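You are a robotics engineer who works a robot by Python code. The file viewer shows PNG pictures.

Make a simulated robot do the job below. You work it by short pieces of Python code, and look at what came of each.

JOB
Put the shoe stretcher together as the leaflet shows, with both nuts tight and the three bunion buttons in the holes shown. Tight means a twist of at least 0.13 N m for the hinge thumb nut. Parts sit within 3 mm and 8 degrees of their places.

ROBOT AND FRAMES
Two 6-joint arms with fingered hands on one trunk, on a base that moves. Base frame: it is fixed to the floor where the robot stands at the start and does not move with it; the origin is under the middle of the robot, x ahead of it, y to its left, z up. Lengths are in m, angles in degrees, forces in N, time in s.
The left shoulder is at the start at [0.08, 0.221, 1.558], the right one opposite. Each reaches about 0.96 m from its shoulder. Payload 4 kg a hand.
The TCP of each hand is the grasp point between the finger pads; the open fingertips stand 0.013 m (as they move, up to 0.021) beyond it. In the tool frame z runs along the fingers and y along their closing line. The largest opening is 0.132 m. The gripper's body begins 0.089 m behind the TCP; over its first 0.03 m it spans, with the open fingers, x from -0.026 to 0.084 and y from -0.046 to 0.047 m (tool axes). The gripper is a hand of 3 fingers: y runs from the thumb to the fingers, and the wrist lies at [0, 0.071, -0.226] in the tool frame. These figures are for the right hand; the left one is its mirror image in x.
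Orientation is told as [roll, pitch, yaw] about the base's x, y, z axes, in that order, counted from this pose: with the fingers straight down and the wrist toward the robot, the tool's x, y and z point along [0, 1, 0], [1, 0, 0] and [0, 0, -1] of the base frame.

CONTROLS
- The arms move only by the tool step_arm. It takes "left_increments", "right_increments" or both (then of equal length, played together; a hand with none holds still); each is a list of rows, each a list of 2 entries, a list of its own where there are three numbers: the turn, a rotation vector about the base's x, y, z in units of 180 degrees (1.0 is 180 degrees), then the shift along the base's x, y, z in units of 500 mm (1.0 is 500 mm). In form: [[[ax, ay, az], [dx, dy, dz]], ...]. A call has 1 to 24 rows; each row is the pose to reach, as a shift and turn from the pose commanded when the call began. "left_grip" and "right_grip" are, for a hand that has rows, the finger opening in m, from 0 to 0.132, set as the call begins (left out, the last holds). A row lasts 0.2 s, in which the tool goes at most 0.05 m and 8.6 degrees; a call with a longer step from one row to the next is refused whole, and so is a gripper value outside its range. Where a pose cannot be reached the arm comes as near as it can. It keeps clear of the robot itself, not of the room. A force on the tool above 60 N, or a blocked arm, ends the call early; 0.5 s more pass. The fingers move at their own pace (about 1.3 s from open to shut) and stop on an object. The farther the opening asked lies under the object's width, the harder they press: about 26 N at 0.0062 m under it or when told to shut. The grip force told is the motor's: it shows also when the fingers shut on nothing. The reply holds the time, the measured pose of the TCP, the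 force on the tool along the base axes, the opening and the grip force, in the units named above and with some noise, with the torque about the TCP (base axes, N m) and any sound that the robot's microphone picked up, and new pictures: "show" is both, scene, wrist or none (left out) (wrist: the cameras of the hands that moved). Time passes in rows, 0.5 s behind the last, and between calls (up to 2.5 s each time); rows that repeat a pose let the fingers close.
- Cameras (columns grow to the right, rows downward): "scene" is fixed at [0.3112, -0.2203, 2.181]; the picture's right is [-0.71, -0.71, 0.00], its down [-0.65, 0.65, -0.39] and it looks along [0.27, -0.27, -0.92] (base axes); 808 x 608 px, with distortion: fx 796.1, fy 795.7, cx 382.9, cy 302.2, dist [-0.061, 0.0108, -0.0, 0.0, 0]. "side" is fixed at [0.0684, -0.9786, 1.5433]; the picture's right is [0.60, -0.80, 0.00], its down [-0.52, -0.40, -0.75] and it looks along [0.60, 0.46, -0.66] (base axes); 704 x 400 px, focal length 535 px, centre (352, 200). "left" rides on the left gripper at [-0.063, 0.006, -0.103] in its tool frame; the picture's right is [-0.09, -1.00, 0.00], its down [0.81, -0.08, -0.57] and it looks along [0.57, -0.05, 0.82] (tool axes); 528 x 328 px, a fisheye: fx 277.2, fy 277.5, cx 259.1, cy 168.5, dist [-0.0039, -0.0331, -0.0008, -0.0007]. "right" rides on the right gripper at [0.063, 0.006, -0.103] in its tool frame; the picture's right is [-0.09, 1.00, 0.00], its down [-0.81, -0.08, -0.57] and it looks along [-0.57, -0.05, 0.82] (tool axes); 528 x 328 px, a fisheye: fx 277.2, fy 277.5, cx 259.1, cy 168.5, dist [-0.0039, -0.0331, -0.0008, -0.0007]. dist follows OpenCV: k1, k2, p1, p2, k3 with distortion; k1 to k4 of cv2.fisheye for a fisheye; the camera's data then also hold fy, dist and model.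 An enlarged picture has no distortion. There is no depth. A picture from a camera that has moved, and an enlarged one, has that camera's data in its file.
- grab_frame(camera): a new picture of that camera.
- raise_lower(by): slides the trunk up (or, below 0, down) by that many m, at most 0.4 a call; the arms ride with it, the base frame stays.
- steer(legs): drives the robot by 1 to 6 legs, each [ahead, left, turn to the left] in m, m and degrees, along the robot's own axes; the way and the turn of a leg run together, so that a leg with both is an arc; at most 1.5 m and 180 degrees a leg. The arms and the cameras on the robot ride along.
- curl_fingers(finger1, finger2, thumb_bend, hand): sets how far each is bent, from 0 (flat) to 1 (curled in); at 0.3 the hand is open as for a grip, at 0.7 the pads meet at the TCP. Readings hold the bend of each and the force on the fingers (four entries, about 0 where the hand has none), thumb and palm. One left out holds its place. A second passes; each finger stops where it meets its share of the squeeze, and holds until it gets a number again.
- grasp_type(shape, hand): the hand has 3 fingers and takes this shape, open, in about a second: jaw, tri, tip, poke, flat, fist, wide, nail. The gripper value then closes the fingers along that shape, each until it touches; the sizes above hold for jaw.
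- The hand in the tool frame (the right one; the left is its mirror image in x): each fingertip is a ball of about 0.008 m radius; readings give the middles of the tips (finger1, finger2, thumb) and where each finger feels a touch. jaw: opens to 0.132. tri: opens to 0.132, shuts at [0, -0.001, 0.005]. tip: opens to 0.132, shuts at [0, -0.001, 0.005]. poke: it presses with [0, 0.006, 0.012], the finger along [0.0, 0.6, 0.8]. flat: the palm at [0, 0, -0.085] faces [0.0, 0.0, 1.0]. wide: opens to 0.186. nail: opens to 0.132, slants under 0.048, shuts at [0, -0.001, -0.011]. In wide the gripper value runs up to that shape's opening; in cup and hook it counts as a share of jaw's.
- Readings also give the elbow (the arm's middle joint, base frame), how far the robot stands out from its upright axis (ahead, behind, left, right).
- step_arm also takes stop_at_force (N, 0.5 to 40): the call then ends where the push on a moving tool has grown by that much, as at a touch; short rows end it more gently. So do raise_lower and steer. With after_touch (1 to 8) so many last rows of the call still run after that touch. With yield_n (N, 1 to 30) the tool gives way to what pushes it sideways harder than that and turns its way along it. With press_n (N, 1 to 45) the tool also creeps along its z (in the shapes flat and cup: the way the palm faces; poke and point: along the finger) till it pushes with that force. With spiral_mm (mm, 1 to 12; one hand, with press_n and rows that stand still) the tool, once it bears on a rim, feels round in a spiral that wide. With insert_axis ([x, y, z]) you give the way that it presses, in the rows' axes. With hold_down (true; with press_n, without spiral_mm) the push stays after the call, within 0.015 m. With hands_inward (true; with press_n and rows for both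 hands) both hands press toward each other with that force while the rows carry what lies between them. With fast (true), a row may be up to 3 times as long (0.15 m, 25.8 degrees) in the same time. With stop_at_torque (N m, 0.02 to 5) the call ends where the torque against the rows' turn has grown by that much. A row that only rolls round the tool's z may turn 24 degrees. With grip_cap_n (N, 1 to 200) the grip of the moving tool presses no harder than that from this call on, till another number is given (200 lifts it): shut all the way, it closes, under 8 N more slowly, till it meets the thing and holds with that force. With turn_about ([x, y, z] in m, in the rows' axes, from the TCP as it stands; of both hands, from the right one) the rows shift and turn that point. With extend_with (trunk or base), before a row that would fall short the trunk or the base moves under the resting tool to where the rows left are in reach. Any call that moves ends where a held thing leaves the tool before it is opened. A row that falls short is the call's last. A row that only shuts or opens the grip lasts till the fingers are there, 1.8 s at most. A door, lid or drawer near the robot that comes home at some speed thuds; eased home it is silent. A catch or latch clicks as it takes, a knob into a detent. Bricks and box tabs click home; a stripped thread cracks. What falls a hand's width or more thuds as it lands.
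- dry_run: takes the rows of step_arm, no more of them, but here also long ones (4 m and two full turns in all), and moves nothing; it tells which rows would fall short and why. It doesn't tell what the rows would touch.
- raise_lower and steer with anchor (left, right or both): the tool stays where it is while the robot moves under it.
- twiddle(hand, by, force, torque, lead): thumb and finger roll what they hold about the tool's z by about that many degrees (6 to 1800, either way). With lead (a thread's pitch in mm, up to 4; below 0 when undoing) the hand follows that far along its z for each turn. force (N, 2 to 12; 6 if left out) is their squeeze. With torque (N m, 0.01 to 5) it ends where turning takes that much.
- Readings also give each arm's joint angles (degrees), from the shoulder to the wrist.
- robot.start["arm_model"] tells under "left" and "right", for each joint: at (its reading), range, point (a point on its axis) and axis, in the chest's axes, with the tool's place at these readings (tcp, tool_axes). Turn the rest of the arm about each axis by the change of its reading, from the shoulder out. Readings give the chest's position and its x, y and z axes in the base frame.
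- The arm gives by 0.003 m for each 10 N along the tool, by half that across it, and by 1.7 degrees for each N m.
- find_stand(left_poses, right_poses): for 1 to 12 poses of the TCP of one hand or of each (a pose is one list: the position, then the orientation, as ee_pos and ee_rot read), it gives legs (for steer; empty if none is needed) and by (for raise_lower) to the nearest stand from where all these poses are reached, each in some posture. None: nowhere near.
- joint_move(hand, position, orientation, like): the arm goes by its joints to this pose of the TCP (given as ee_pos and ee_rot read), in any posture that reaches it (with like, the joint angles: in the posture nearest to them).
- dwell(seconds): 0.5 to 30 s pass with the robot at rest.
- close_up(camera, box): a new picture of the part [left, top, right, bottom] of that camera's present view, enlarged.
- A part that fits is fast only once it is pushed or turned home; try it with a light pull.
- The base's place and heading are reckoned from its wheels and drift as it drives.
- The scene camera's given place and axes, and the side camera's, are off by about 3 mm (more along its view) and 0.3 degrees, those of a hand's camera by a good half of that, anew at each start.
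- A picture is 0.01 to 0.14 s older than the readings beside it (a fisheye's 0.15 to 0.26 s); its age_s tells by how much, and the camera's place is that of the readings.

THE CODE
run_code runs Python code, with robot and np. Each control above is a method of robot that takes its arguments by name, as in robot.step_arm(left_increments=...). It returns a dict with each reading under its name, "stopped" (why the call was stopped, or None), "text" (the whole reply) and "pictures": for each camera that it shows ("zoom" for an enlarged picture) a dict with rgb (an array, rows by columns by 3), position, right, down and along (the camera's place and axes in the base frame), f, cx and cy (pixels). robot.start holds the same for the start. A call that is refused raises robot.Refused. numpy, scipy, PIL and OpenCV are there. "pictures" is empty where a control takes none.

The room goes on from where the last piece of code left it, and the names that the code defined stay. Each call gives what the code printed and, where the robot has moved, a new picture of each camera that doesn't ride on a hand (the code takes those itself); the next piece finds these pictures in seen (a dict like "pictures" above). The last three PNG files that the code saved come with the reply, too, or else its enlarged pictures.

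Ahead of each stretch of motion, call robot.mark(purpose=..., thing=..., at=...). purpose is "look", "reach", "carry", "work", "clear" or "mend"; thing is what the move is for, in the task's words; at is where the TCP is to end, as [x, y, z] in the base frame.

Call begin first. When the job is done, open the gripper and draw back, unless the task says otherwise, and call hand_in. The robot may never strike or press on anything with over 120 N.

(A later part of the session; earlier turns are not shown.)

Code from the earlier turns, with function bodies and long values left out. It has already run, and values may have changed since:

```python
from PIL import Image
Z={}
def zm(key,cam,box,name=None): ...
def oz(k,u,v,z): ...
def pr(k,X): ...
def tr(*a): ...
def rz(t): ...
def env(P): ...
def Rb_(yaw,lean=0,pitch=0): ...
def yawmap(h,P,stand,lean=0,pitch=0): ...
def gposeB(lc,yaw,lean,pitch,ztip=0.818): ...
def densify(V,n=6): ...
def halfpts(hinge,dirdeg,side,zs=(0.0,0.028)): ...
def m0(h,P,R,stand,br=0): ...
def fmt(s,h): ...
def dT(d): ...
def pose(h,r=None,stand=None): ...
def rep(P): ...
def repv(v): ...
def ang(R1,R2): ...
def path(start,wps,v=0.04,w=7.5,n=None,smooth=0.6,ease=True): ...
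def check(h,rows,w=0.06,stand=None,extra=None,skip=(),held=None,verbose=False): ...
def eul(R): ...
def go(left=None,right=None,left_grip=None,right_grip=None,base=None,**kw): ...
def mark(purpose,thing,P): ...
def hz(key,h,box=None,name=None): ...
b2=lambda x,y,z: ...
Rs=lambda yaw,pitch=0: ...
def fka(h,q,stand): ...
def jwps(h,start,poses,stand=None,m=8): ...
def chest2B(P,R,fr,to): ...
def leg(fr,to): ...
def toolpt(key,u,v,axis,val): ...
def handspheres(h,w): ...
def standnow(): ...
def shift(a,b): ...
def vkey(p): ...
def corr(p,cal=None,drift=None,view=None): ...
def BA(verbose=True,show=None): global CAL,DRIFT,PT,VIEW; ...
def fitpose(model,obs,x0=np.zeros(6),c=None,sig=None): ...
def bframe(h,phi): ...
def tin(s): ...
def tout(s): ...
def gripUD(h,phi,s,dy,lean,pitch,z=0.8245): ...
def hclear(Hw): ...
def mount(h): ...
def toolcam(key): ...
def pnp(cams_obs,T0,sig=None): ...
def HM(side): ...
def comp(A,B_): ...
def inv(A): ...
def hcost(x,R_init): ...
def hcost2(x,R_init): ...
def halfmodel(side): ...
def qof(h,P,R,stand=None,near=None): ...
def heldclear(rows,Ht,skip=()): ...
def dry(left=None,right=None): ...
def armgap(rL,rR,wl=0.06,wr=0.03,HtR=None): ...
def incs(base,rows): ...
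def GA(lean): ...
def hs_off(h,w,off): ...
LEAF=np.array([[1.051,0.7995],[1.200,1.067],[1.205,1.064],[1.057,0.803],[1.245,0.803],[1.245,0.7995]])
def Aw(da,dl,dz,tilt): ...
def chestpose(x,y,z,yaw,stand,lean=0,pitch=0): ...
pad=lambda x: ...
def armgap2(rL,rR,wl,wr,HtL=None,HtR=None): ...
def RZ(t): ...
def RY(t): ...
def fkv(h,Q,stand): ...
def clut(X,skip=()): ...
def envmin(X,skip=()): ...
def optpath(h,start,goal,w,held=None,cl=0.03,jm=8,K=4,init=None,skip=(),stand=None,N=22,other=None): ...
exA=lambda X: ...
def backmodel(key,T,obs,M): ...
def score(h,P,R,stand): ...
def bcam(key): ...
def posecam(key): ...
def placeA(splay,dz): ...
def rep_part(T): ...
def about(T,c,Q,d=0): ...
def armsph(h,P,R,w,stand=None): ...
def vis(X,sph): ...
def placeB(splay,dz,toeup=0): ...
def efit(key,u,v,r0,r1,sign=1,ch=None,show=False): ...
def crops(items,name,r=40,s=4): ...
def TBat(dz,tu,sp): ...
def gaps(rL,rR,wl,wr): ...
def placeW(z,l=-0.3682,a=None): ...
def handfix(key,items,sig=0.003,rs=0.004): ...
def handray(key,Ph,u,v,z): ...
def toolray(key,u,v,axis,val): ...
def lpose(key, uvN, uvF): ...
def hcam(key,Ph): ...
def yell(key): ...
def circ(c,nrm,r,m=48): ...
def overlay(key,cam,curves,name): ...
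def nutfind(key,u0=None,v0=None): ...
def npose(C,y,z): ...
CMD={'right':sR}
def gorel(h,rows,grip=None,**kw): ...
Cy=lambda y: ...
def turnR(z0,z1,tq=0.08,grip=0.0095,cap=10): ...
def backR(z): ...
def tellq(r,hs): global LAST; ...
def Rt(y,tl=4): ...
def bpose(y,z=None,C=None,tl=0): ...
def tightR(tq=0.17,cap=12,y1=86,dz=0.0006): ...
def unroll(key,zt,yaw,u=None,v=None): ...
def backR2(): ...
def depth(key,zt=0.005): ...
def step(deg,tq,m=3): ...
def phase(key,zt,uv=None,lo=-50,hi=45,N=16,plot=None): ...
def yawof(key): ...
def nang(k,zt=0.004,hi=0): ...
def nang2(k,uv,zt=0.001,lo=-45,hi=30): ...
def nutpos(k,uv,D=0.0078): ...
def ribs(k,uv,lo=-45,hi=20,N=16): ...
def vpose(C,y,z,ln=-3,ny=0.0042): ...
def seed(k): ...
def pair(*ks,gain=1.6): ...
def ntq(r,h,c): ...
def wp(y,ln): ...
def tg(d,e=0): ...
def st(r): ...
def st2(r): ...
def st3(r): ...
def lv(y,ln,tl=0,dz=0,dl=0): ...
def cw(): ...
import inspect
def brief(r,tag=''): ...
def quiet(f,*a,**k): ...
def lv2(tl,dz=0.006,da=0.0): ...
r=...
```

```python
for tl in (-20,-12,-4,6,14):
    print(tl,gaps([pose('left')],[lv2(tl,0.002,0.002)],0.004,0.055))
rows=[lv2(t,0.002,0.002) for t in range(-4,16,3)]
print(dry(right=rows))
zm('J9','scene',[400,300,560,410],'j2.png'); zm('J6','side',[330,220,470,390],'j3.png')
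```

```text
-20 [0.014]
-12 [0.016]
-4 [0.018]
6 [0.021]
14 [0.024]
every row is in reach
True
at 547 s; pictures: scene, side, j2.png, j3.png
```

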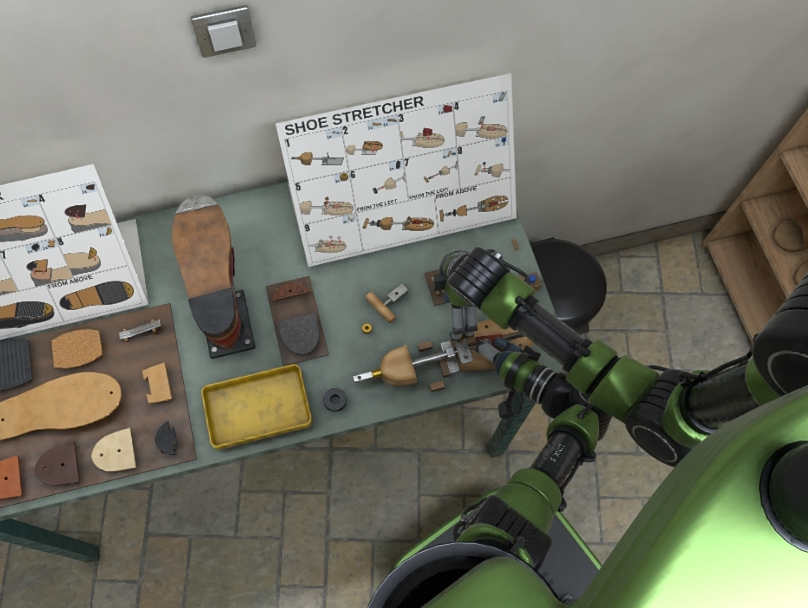

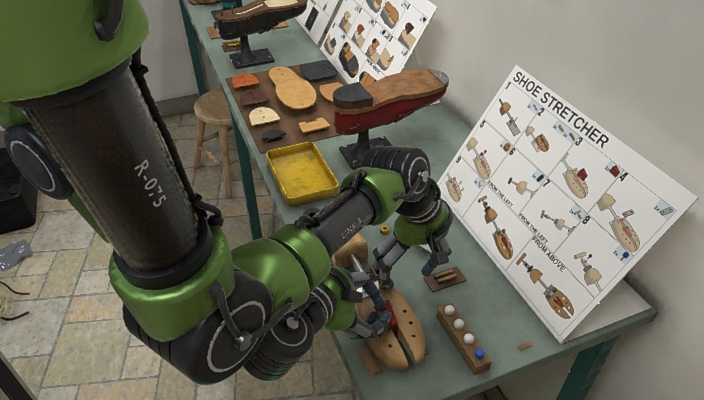

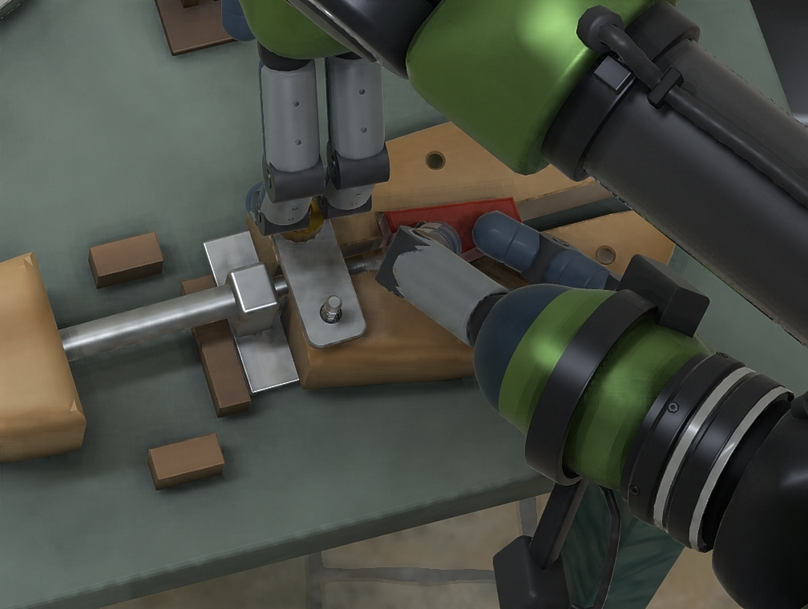

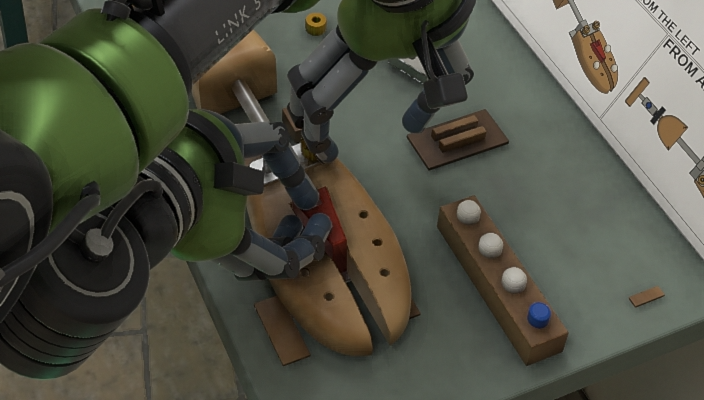

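```python
r=quiet(gorel,'right',[lv2(t,0.005,0.003) for t in (-1,2,5,8,8)]); brief(r,'tl 8'); print(pose('left')[0],pose('right')[0])
if max(r['right_finger forces'][:2])>20 and max(r['right_finger forces'][:2])<500:
    r=quiet(gorel,'right',[lv2(t,0.005,0.003) for t in (10,12,14,14)]); brief(r,'tl 14'); print(pose('left')[0],pose('right')[0])
hz('J8','left',[300,65,410,155],'j1.png')
```

```text
tl 8 Fz -17.4 Fa -3.0 Fl -8.6 Mc [1.88 0.25 0.07] N [380.9, 392.5] tch [[9.1, 41.5, 8.7], [-8.3, 40.2, 10.3]] tips [[12.4, 36.0, 6.2], [-11.6, 37.6, 4.6]] X [ 0.8242 -0.2844  0.8523] eul yaw 178.7 lean 4.6 pitch 8.2 LF [-0.4  7.4 49. ]
[ 0.7919 -0.3356  0.8512] [ 0.866  -0.2845  0.8559]
tl 14 Fz -20.3 Fa -3.2 Fl -11.5 Mc [3.24 0.27 0.17] N [497.8, 531.9] tch [[7.4, 40.1, 9.2], [-8.1, 37.9, 11.2]] tips [[11.9, 36.3, 7.0], [-11.6, 36.4, 2.9]] X [ 0.8275 -0.2841  0.8508] eul yaw 179.5 lean 8.3 pitch 7.8 LF [-1.1  6.3 48.7]
[ 0.793  -0.3358  0.8514] [ 0.8675 -0.2829  0.8555]
at 550 s; pictures: scene, side, j1.png
```

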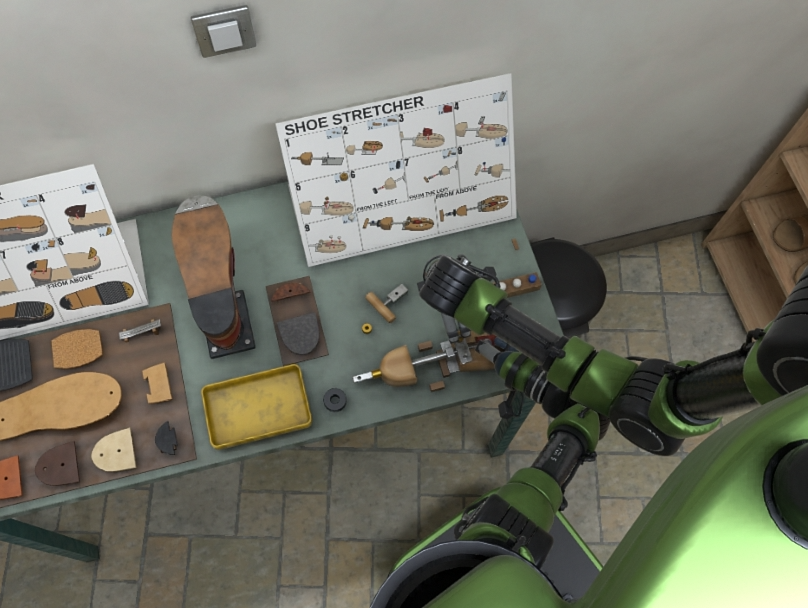

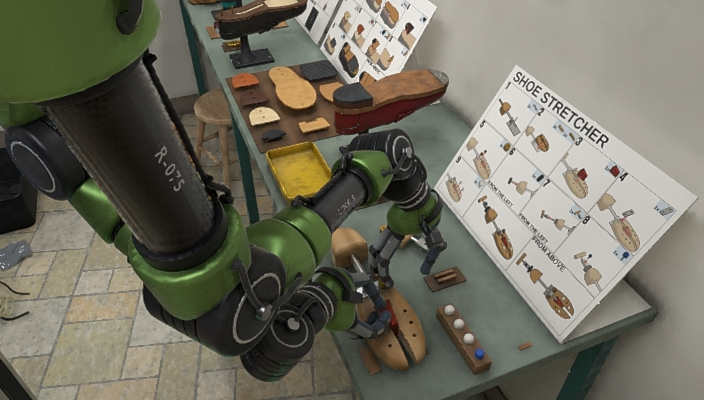

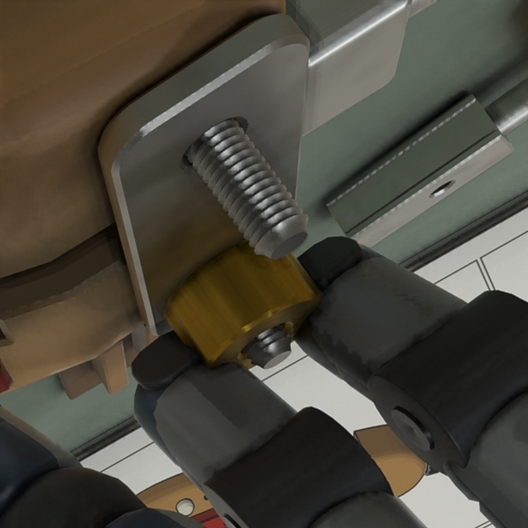

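```python
r=quiet(gorel,'right',[lv2(t,0.005,0.003) for t in (11,8,5,2,2)]); brief(r,'tl 2'); print(pose('left')[0],pose('right')[0])
r=quiet(gorel,'right',[lv2(t,0.005,0.003) for t in (-1,-4,-4)]); brief(r,'tl -4'); print(pose('left')[0],pose('right')[0])
hz('J8','left',[320,85,385,140],'j1.png')
```

```text
tl 2 Fz -18.6 Fa -0.1 Fl -7.0 Mc [0.79 0.16 0.07] N [432.6, 447.2] tch [[8.9, 41.6, 9.5], [-8.2, 42.4, 8.1]] tips [[12.0, 36.8, 5.9], [-12.0, 37.8, 4.8]] X [ 0.8238 -0.2843  0.8522] eul yaw 178.3 lean 0.6 pitch 7.8 LF [-1.7  6.1 48.3]
[ 0.7931 -0.3356  0.8516] [ 0.8666 -0.2855  0.8552]
tl -4 Fz -16.4 Fa -1.9 Fl -4.1 Mc [-0.24  0.18 -0.01] N [479.5, 471.1] tch [[8.5, 41.4, 10.7], [-7.4, 41.6, 7.6]] tips [[11.7, 36.9, 5.2], [-11.9, 38.1, 6.1]] X [ 0.8249 -0.2842  0.8529] eul yaw 177.5 lean -3.9 pitch 7.7 LF [-1.8  5.1 48.7]
[ 0.7931 -0.3356  0.8517] [ 0.8672 -0.2866  0.8563]
at 553 s; pictures: scene, side, j1.png
```

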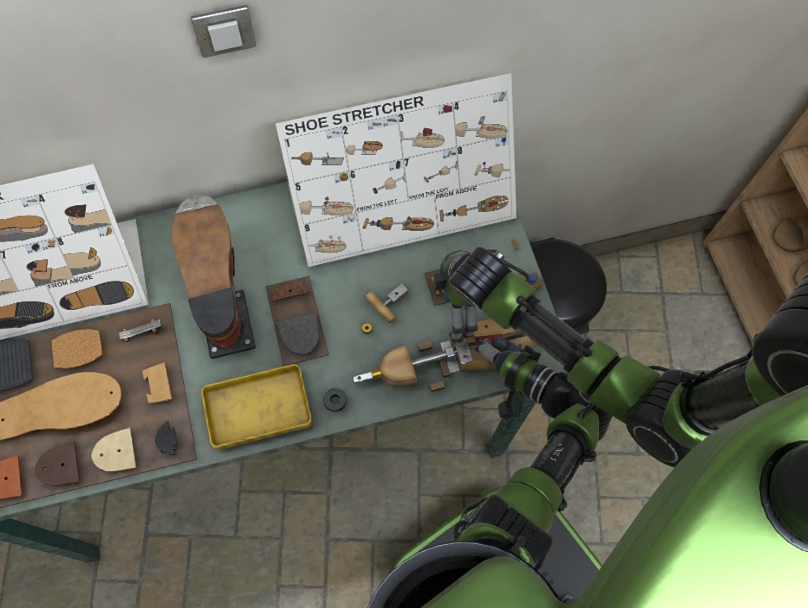

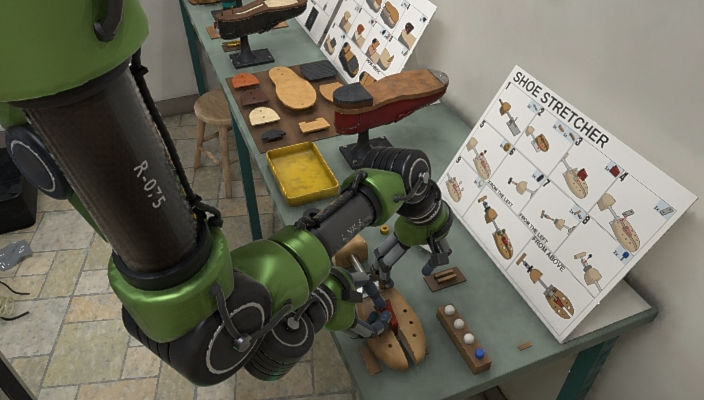

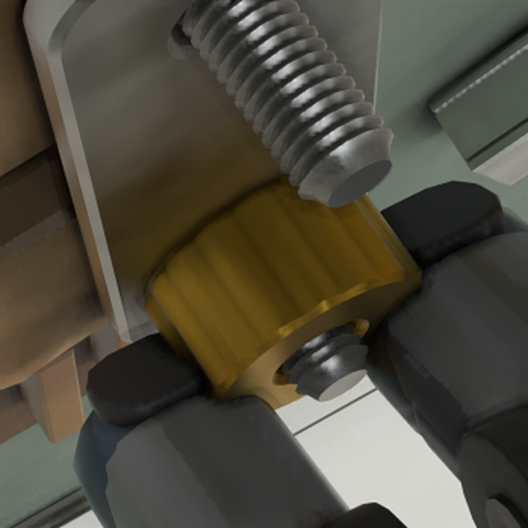

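```python
prev=-4
for tl in (-10,-14,-18):
    r=quiet(gorel,'right',[lv2((prev+tl)/2,0.003,0.003),lv2(tl,0.003,0.003),lv2(tl,0.003,0.003)]); prev=tl; brief(r,'tl %d'%tl); print(pose('left')[0],pose('right')[0])
    if max(r['right_finger forces'][:2])<20 or np.linalg.norm(r['left_force'])>55 or r['stopped']: break
hz('J8','left',[320,85,385,140],'j1.png')
```

```text
tl -10 Fz -12.9 Fa -1.9 Fl -3.9 Mc [-1.    0.12 -0.07] N [491.1, 414.1] tch [[8.1, 38.6, 11.0], [-8.1, 41.8, 7.9]] tips [[12.0, 37.0, 3.7], [-11.4, 38.9, 6.6]] X [ 0.8269 -0.2834  0.8532] eul yaw 177.0 lean -8.2 pitch 7.9 LF [-1.1  4.4 47.8]
[ 0.793  -0.3358  0.8519] [ 0.8679 -0.2868  0.8566]
tl -14 Fz -11.7 Fa -2.3 Fl -3.9 Mc [-0.43  0.09 -0.  ] N [219.1, 165.7] tch [[8.1, 39.2, 11.7], [-7.8, 41.0, 9.1]] tips [[12.0, 37.0, 3.7], [-12.3, 39.1, 7.3]] X [ 0.8272 -0.2828  0.8523] eul yaw 177.4 lean -13.3 pitch 7.4 LF [-1.2  5.9 48.6]
[ 0.793  -0.3355  0.8518] [ 0.8682 -0.287   0.8566]
tl -18 Fz -10.3 Fa -4.7 Fl -2.2 Mc [-0.82 -0.05 -0.07] N [168.3, 132.7] tch [[8.5, 38.3, 9.6], [-7.7, 42.8, 9.5]] tips [[12.0, 36.0, 3.4], [-12.3, 39.1, 7.3]] X [ 0.8252 -0.2851  0.8522] eul yaw 177.1 lean -16.8 pitch 7.2 LF [-0.2  5.2 47.4]
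[ 0.7931 -0.3353  0.8519] [ 0.8665 -0.2898  0.8554]
at 556 s; pictures: scene, side, j1.png
```

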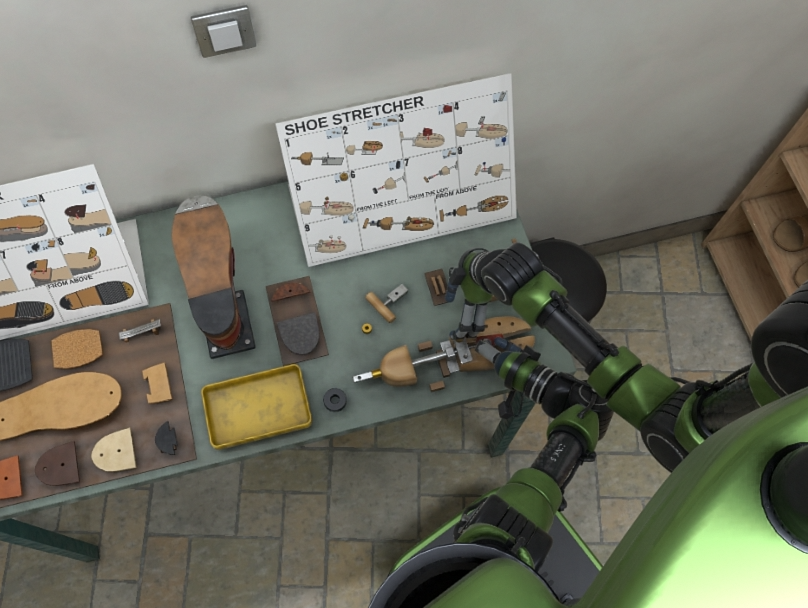

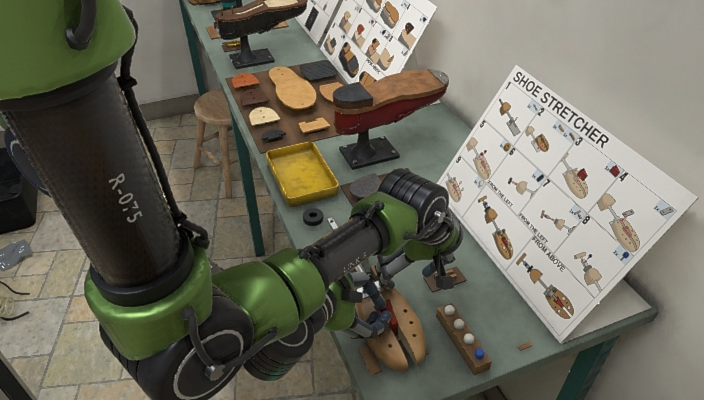

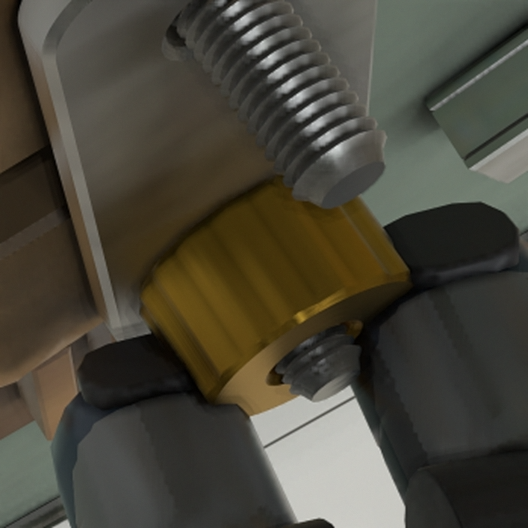

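```python
print([gaps([pose('left')],[lv2(tl,0.006,0.003)],0.004,0.055) for tl in (-22,-26,-30)])
dry(right=[lv2(t,0.006,0.003) for t in (-20,-22,-24,-26,-28,-30)])
prev=-18
for tl in (-22,-26):
    r=quiet(gorel,'right',[lv2((prev+tl)/2,0.0055,0.003),lv2(tl,0.006,0.003),lv2(tl,0.006,0.003)]); prev=tl; brief(r,'tl %d'%tl); print(pose('left')[0],pose('right')[0])
    if max(r['right_finger forces'][:2])<20 or np.linalg.norm(r['left_force'])>55 or r['stopped'] or max(r['right_finger forces'][:2])>260: break
hz('J8','left',[320,85,385,140],'j1.png')
```

```text
[array([0.014]), array([0.013]), array([0.011])]
every row is in reach
tl -22 Fz -13.5 Fa -4.7 Fl -5.2 Mc [-1.03 -0.03 -0.04] N [155.6, 118.0] tch [[7.8, 38.4, 9.7], [-7.9, 43.7, 11.1]] tips [[12.5, 35.0, 3.3], [-12.2, 38.4, 7.1]] X [ 0.8243 -0.2857  0.8535] eul yaw 176.8 lean -20.1 pitch 6.4 LF [ 0.7  4.8 48.5]
[ 0.791  -0.3371  0.8537] [ 0.8661 -0.2916  0.8575]
tl -26 Fz 0.9 Fa -0.1 Fl -13.8 Mc [-0.02 -0.24 -0.05] N [20.5, 4.6] tch [[8.4, 39.7, 9.4], [-7.4, 44.7, 15.0]] tips [[12.4, 33.7, 6.6], [-11.6, 43.6, 5.9]] X [ 0.825  -0.2843  0.8528] eul yaw 177.1 lean -24.9 pitch 6.2 LF [ 1.6  7.2 47.5]
[ 0.7909 -0.3367  0.8532] [ 0.8681 -0.2916  0.8578]
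at 559 s; pictures: scene, side, j1.png
```

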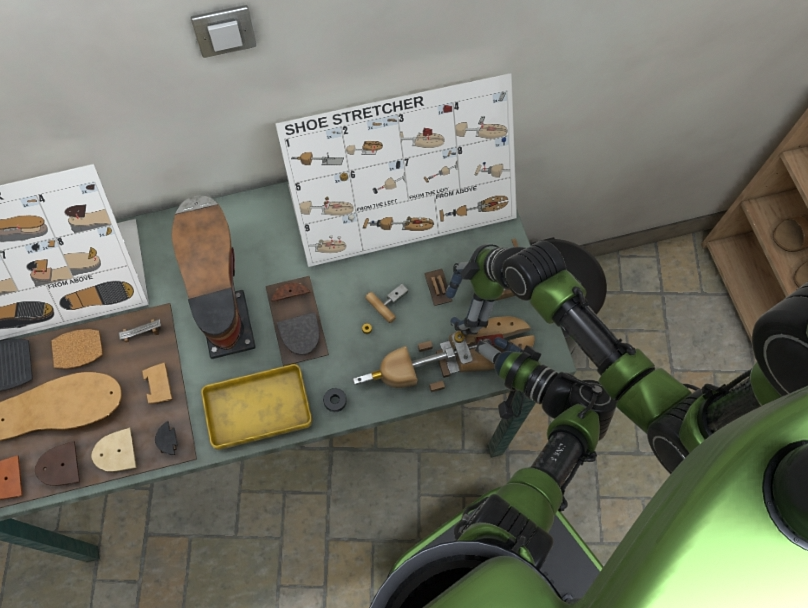

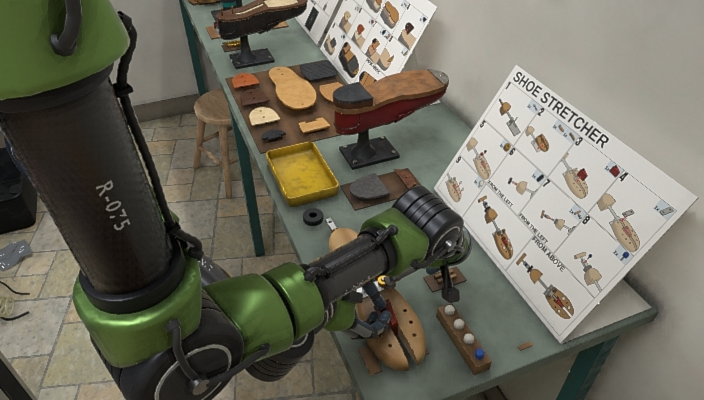

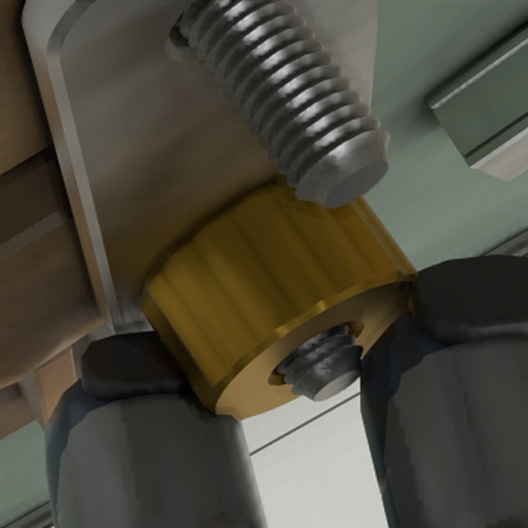

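```python
P,R=CMD['right']
rows=[(P+d,R) for d in ([0.001,-0.002,0.003],[0.002,-0.003,0.008],[0.004,-0.003,0.016],[0.006,-0.002,0.026])]
print(gaps([pose('left')],rows,0.004,0.055))
mark('mend','far thumb nut: free the fingers',rows[-1][0])
r=gorel('right',rows,stop_at_force=12)
print(r['right_fingertips'],r['right_touch'])
hz('J8','left',[300,65,410,155],'j1.png')
```

```text
[0.016 0.017 0.02  0.026]
right t=561.7 [ 0.8745 -0.2896  0.8856] yaw 176.6 lean -26.2 pitch 6.8 F [1.1 0.7 0.4] M [-0.02 -0.02  0.02] w 0.0582 g 0.0 ff [0.0, 0.0, 0.0, 0.0, 0.1, 0.0] q [2.1, -6.1, 0.0, 94.4, 8.1, -50.8, -149.7]
  > right joints allow a turn about the tool's z of: [110.0, -10.0]
  > stops so far: 1, the hardest at 66 N
Traceback (most recent call last):
  File "code288", line 6, in <module>
    print(r['right_fingertips'],r['right_touch'])
                                ~^^^^^^^^^^^^^^^
KeyError: 'right_touch'
at 562 s; pictures: scene, side
```

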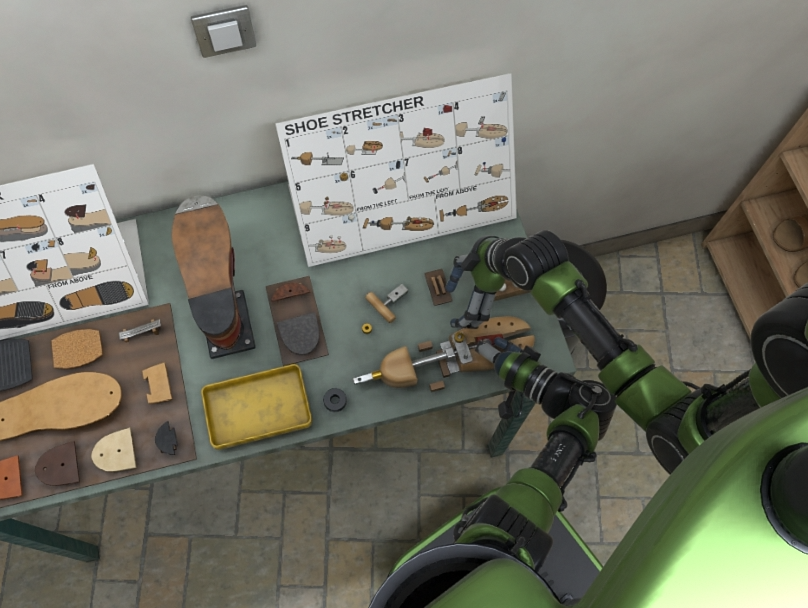

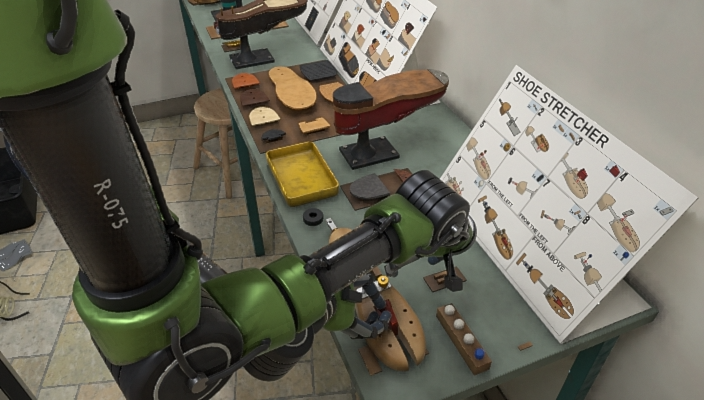

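```python
import linecache,re
ks=[k for k in linecache.cache if re.match(r'code\d+$',k)]
ks.sort(key=lambda k:int(k[4:])); print(len(ks),ks[:3],ks[-3:])
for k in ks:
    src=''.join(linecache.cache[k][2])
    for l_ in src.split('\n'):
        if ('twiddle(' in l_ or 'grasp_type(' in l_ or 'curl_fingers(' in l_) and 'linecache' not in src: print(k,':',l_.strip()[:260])
zm('K1','scene',[400,300,560,410],'j2.png'); hz('K2','right',None,'j3.png'); hz('K3','left',[300,65,410,155],'j1.png')
```

```text
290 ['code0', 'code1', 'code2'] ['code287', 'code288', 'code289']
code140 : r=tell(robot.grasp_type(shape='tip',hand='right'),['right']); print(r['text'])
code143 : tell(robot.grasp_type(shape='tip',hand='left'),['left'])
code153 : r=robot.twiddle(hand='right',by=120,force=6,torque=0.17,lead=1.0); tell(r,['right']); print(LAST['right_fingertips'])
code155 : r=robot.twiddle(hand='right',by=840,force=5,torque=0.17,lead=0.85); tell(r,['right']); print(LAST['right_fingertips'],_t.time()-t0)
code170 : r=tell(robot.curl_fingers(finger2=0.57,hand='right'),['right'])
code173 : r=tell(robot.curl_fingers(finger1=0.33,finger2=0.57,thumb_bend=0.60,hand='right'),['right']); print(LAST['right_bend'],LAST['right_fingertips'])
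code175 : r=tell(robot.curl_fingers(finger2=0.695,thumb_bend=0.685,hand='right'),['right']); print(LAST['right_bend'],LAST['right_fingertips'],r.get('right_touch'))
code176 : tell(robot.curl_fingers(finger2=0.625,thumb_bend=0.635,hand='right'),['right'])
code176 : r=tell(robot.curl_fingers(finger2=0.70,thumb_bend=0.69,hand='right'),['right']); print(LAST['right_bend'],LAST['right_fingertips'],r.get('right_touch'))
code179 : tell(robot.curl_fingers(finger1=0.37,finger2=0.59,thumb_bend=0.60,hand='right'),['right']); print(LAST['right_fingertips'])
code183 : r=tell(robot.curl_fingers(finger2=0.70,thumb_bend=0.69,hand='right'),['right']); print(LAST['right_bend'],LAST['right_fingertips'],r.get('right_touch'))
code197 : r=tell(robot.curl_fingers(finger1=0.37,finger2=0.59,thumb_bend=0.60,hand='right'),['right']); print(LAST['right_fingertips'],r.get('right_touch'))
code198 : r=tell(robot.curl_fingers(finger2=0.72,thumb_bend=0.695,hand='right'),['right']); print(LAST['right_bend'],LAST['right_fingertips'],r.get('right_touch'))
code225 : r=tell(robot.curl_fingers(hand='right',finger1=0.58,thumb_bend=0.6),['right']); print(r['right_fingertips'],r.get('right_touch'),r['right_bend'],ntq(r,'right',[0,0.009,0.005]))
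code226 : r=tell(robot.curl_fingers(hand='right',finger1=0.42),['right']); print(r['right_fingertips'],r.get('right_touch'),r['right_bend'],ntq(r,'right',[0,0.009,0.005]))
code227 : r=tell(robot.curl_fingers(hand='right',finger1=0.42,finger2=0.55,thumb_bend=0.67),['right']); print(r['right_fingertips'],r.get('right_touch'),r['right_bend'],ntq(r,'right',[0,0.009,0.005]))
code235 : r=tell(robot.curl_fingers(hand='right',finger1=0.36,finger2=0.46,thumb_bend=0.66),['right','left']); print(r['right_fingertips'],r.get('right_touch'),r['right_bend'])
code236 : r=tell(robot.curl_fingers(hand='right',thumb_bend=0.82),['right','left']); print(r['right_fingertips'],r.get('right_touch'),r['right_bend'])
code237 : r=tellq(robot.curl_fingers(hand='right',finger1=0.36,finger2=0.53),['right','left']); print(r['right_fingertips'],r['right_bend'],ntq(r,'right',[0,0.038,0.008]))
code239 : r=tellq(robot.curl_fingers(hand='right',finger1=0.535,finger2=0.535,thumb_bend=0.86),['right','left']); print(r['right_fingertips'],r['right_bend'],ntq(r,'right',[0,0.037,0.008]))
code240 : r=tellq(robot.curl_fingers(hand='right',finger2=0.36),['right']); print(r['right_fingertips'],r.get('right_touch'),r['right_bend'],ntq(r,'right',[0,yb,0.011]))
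at 562 s; pictures: j2.png, j3.png, j1.png
```

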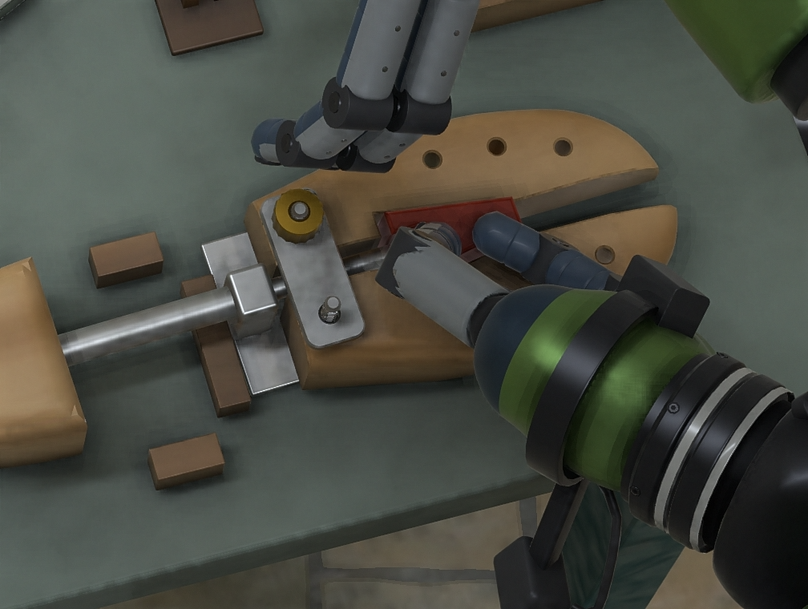

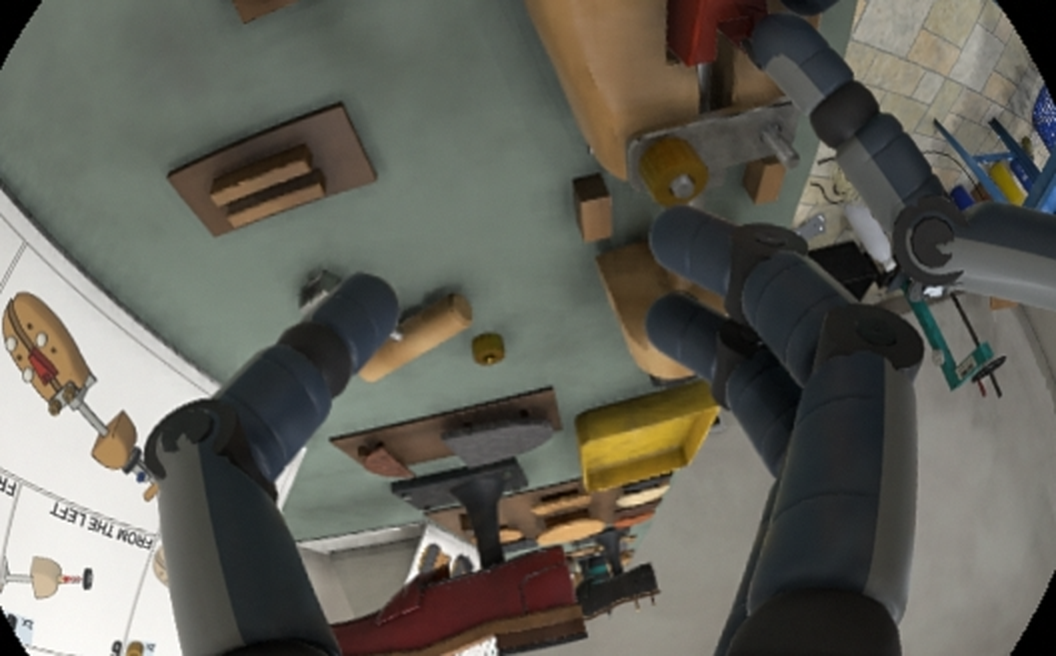

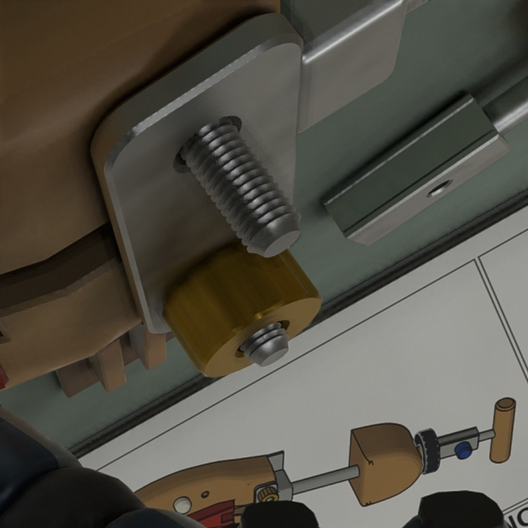

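```python
sL=pose('left'); PL,RL=CMD['left']
top=(sL[0]+[-0.012,-0.012,0.030],RL)
rows=[(PL*0.5+sL[0]*0.5,RL),(sL[0]+[0,0,0.001],RL),(sL[0]+[-0.002,-0.002,0.010],RL),(sL[0]+[-0.007,-0.007,0.022],RL),top]
print(gaps(rows,[pose('right')],0.004,0.055))
mark('clear','toe half',top[0])
r=gorel('left',rows)
zm('K1','scene',[420,300,560,400],'j2.png'); zm('K2','side',[335,250,455,385],'j3.png'); hz('K3','left',None,'j1.png')
print([k for k in Z if Z[k].get('cam')=='scene'][-60:])
```

```text
[0.034 0.03  0.028 0.028 0.02 ]
left t=563.3 [ 0.7807 -0.3469  0.8784] yaw -115.2 lean -10.3 pitch -41.8 F [-0.3 -1.2  0.1] M [ 0.01 -0.02  0.  ] w 0.0054 g 0.1 ff [0.0, 0.0, 0.1, 0.1, 0.1, 0.0] q [-75.7, 13.0, 0.0, 56.8, -75.0, -88.6, -39.7]
  > left joints allow a turn about the tool's z of: [100.0, -10.0]
  > stops so far: 1, the hardest at 66 N
[]
at 563 s; pictures: scene, side, j2.png, j3.png, j1.png
```

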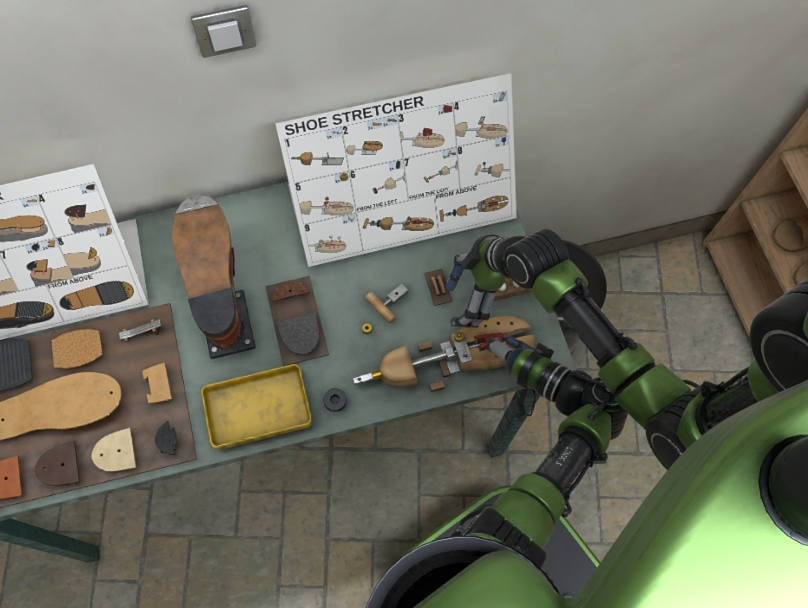

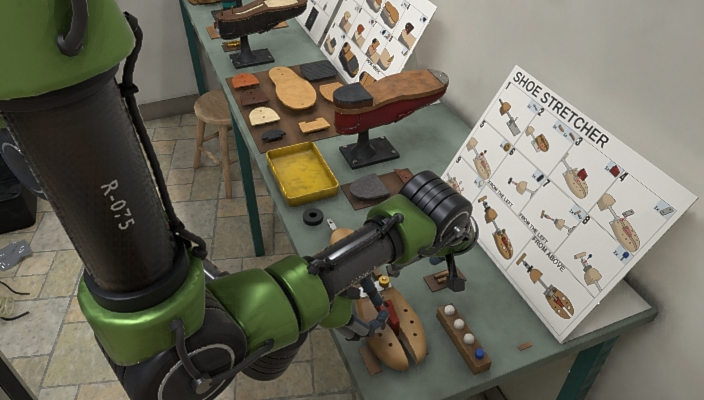

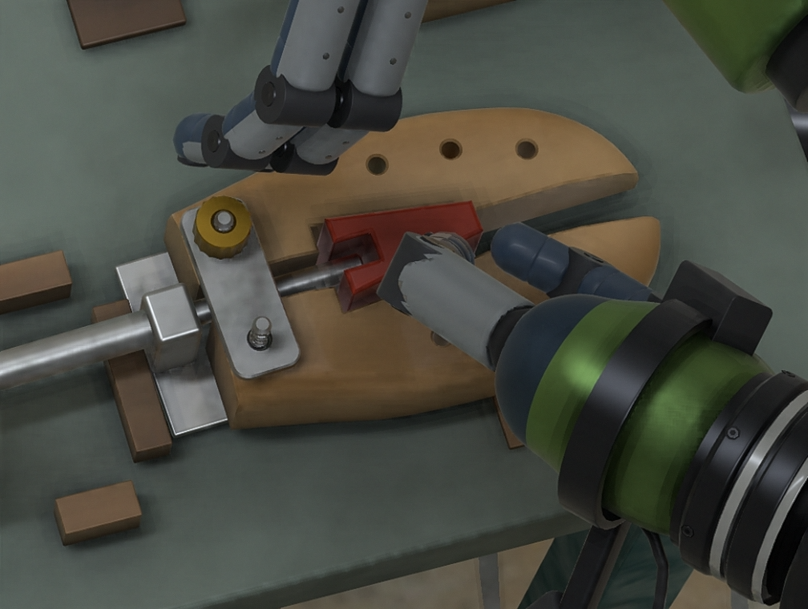

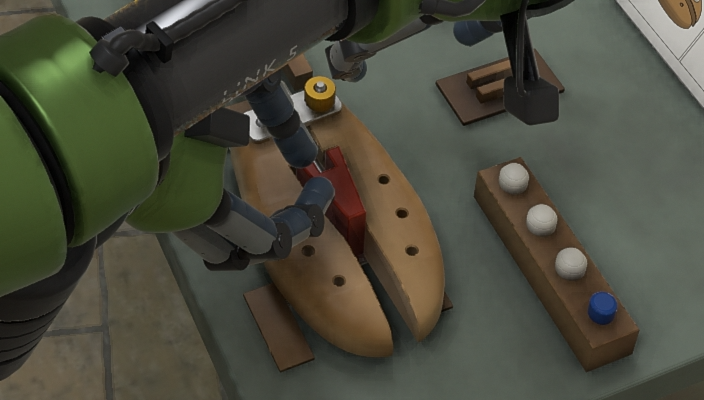

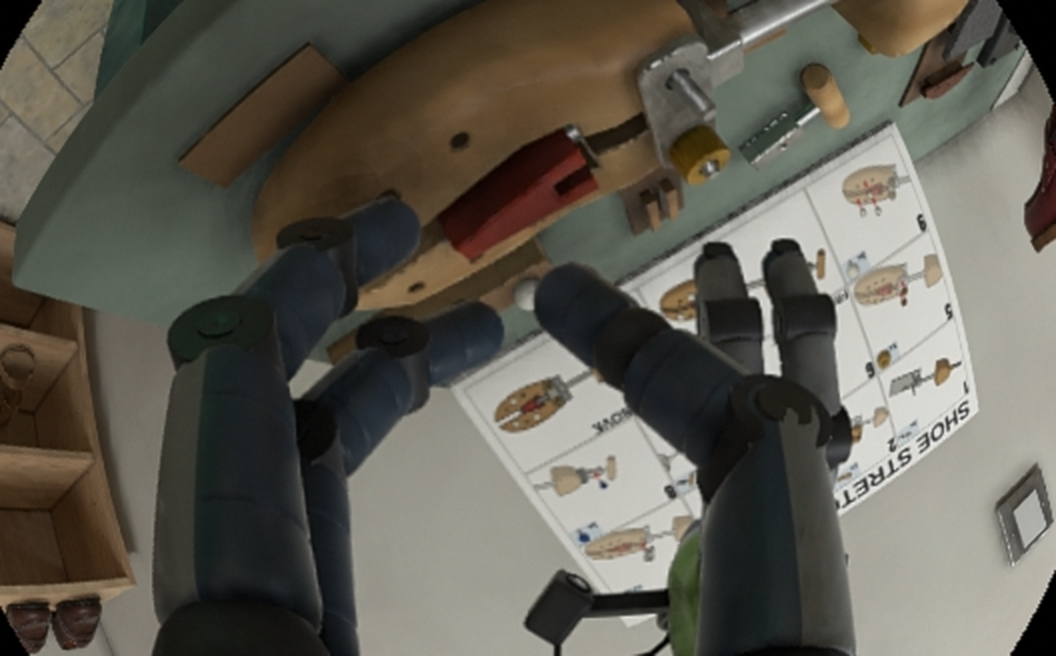

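```python
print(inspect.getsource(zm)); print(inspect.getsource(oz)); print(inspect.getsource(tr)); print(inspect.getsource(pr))
print([(k,Z[k].get('cam'),(Z[k].get('r') or {}).get('time')) for k in Z])
print(type(LEAF), LEAF if not isinstance(LEAF,np.ndarray) else LEAF.shape)
```

```text
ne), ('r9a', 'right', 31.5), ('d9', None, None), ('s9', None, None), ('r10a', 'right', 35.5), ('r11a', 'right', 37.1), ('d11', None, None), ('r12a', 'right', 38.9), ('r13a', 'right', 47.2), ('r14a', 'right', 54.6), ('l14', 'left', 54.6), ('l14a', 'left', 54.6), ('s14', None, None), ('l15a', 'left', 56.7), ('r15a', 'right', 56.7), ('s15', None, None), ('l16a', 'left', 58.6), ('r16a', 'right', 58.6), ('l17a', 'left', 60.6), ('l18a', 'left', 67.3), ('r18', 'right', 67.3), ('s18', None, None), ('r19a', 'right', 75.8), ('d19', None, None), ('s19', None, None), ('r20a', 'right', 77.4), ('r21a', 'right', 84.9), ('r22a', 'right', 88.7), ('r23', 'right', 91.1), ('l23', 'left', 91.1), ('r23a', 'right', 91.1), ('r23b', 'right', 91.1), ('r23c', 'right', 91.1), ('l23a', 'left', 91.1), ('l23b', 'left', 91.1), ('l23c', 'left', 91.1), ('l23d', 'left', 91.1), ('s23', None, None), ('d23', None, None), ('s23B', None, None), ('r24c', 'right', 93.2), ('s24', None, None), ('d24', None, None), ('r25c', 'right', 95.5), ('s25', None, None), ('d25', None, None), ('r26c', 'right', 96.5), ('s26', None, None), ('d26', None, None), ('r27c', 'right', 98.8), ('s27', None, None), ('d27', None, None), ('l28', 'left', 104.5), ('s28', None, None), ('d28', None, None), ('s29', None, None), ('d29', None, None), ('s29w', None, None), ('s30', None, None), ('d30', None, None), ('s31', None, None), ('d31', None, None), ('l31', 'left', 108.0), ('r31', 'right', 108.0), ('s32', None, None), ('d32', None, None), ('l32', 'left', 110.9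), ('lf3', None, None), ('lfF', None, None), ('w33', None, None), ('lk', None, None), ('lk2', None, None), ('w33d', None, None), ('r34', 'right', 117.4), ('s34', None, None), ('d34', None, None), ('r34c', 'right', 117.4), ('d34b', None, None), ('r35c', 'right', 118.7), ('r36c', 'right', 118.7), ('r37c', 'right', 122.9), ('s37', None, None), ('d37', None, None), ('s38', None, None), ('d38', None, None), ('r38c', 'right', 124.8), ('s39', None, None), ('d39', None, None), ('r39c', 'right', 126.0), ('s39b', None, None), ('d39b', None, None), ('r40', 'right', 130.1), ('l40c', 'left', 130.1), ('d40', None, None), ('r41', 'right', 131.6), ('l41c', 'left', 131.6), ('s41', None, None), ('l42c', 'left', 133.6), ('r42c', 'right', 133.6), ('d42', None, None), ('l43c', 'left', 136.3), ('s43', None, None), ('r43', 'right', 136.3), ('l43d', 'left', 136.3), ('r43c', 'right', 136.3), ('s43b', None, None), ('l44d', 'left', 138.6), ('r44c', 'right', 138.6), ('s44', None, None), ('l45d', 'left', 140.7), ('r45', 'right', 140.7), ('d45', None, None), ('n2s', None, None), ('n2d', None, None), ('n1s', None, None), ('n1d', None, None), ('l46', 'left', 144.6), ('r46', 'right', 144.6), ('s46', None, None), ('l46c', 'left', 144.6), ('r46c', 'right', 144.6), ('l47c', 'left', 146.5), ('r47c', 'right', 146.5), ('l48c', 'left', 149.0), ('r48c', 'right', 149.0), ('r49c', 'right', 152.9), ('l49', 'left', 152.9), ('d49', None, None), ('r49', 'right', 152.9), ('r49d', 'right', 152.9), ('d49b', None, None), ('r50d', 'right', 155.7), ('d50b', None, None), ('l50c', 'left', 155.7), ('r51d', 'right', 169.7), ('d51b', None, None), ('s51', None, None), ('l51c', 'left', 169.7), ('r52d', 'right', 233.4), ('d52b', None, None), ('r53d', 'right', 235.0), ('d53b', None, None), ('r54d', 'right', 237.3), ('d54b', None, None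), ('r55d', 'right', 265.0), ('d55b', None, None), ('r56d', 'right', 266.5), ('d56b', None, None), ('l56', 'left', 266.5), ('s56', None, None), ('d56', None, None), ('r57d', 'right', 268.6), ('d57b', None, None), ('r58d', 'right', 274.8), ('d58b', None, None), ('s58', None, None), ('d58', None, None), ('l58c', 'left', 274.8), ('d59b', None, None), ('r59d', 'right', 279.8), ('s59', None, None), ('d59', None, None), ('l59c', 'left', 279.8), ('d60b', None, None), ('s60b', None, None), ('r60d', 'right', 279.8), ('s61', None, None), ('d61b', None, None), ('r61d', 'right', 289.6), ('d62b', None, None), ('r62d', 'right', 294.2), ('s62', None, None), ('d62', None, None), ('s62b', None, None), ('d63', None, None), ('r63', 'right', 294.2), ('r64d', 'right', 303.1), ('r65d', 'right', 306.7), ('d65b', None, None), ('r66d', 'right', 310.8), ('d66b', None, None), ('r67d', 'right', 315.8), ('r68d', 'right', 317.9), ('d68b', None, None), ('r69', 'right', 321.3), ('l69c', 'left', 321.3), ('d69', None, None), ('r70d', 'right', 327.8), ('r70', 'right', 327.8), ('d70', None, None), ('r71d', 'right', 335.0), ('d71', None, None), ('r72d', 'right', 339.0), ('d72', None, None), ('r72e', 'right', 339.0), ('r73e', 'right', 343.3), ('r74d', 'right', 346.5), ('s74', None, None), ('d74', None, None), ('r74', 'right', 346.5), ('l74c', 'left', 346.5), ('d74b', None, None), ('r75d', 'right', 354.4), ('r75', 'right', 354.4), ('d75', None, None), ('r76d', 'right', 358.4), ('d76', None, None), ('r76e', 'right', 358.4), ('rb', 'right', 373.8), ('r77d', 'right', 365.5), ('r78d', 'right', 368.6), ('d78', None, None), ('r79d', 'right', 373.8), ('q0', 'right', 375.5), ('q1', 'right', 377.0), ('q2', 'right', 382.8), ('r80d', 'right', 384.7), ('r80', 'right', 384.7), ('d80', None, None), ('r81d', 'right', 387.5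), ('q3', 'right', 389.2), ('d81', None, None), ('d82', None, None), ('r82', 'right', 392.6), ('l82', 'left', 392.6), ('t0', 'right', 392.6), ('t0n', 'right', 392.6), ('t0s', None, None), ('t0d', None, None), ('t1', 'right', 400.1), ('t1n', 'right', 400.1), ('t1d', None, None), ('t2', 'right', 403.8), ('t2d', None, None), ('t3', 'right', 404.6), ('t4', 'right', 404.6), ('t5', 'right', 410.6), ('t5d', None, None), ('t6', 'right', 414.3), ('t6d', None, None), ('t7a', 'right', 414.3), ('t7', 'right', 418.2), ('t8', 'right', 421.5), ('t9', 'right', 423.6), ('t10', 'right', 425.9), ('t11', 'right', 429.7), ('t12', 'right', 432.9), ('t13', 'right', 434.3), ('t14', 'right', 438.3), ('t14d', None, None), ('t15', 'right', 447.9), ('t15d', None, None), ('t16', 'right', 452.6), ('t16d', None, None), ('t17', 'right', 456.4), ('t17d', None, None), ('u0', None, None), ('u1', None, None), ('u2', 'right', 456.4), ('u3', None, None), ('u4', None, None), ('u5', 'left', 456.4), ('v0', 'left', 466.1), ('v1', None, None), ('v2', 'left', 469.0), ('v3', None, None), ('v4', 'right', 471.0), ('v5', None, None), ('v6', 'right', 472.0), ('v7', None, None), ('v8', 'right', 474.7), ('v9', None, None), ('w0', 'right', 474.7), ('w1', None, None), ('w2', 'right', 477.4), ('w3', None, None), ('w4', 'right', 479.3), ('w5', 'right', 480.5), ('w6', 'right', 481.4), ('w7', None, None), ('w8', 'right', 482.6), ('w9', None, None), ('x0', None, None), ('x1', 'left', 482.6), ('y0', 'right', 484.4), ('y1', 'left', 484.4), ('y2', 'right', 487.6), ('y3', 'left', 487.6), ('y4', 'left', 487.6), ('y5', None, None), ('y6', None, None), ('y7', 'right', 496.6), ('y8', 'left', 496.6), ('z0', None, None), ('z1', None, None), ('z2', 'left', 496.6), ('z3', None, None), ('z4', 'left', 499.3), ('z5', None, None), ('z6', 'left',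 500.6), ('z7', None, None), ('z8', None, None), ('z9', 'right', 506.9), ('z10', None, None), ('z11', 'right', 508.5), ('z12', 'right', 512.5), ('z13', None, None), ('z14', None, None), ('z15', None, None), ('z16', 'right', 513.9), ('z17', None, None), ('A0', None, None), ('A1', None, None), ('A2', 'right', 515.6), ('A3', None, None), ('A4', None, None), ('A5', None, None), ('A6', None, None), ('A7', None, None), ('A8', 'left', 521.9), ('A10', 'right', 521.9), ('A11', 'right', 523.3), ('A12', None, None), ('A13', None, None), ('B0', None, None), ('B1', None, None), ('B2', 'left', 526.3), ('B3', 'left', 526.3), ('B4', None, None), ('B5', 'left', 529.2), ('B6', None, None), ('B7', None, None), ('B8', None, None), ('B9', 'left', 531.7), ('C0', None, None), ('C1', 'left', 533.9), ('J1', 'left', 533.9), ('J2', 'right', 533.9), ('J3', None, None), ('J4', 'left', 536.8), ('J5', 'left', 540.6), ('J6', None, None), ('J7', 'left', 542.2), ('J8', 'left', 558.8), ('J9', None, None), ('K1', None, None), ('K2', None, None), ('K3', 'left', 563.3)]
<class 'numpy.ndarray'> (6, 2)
at 563 s; pictures: none, as the robot has not moved
```

```python
Image.fromarray(Z['lfF']['rgb']).save('j1.png'); Image.fromarray(Z['s39']['rgb']).save('j2.png'); Image.fromarray(Z['s62']['rgb']).save('j3.png')
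```

```text
at 563 s; pictures: j1.png, j2.png, j3.png
```

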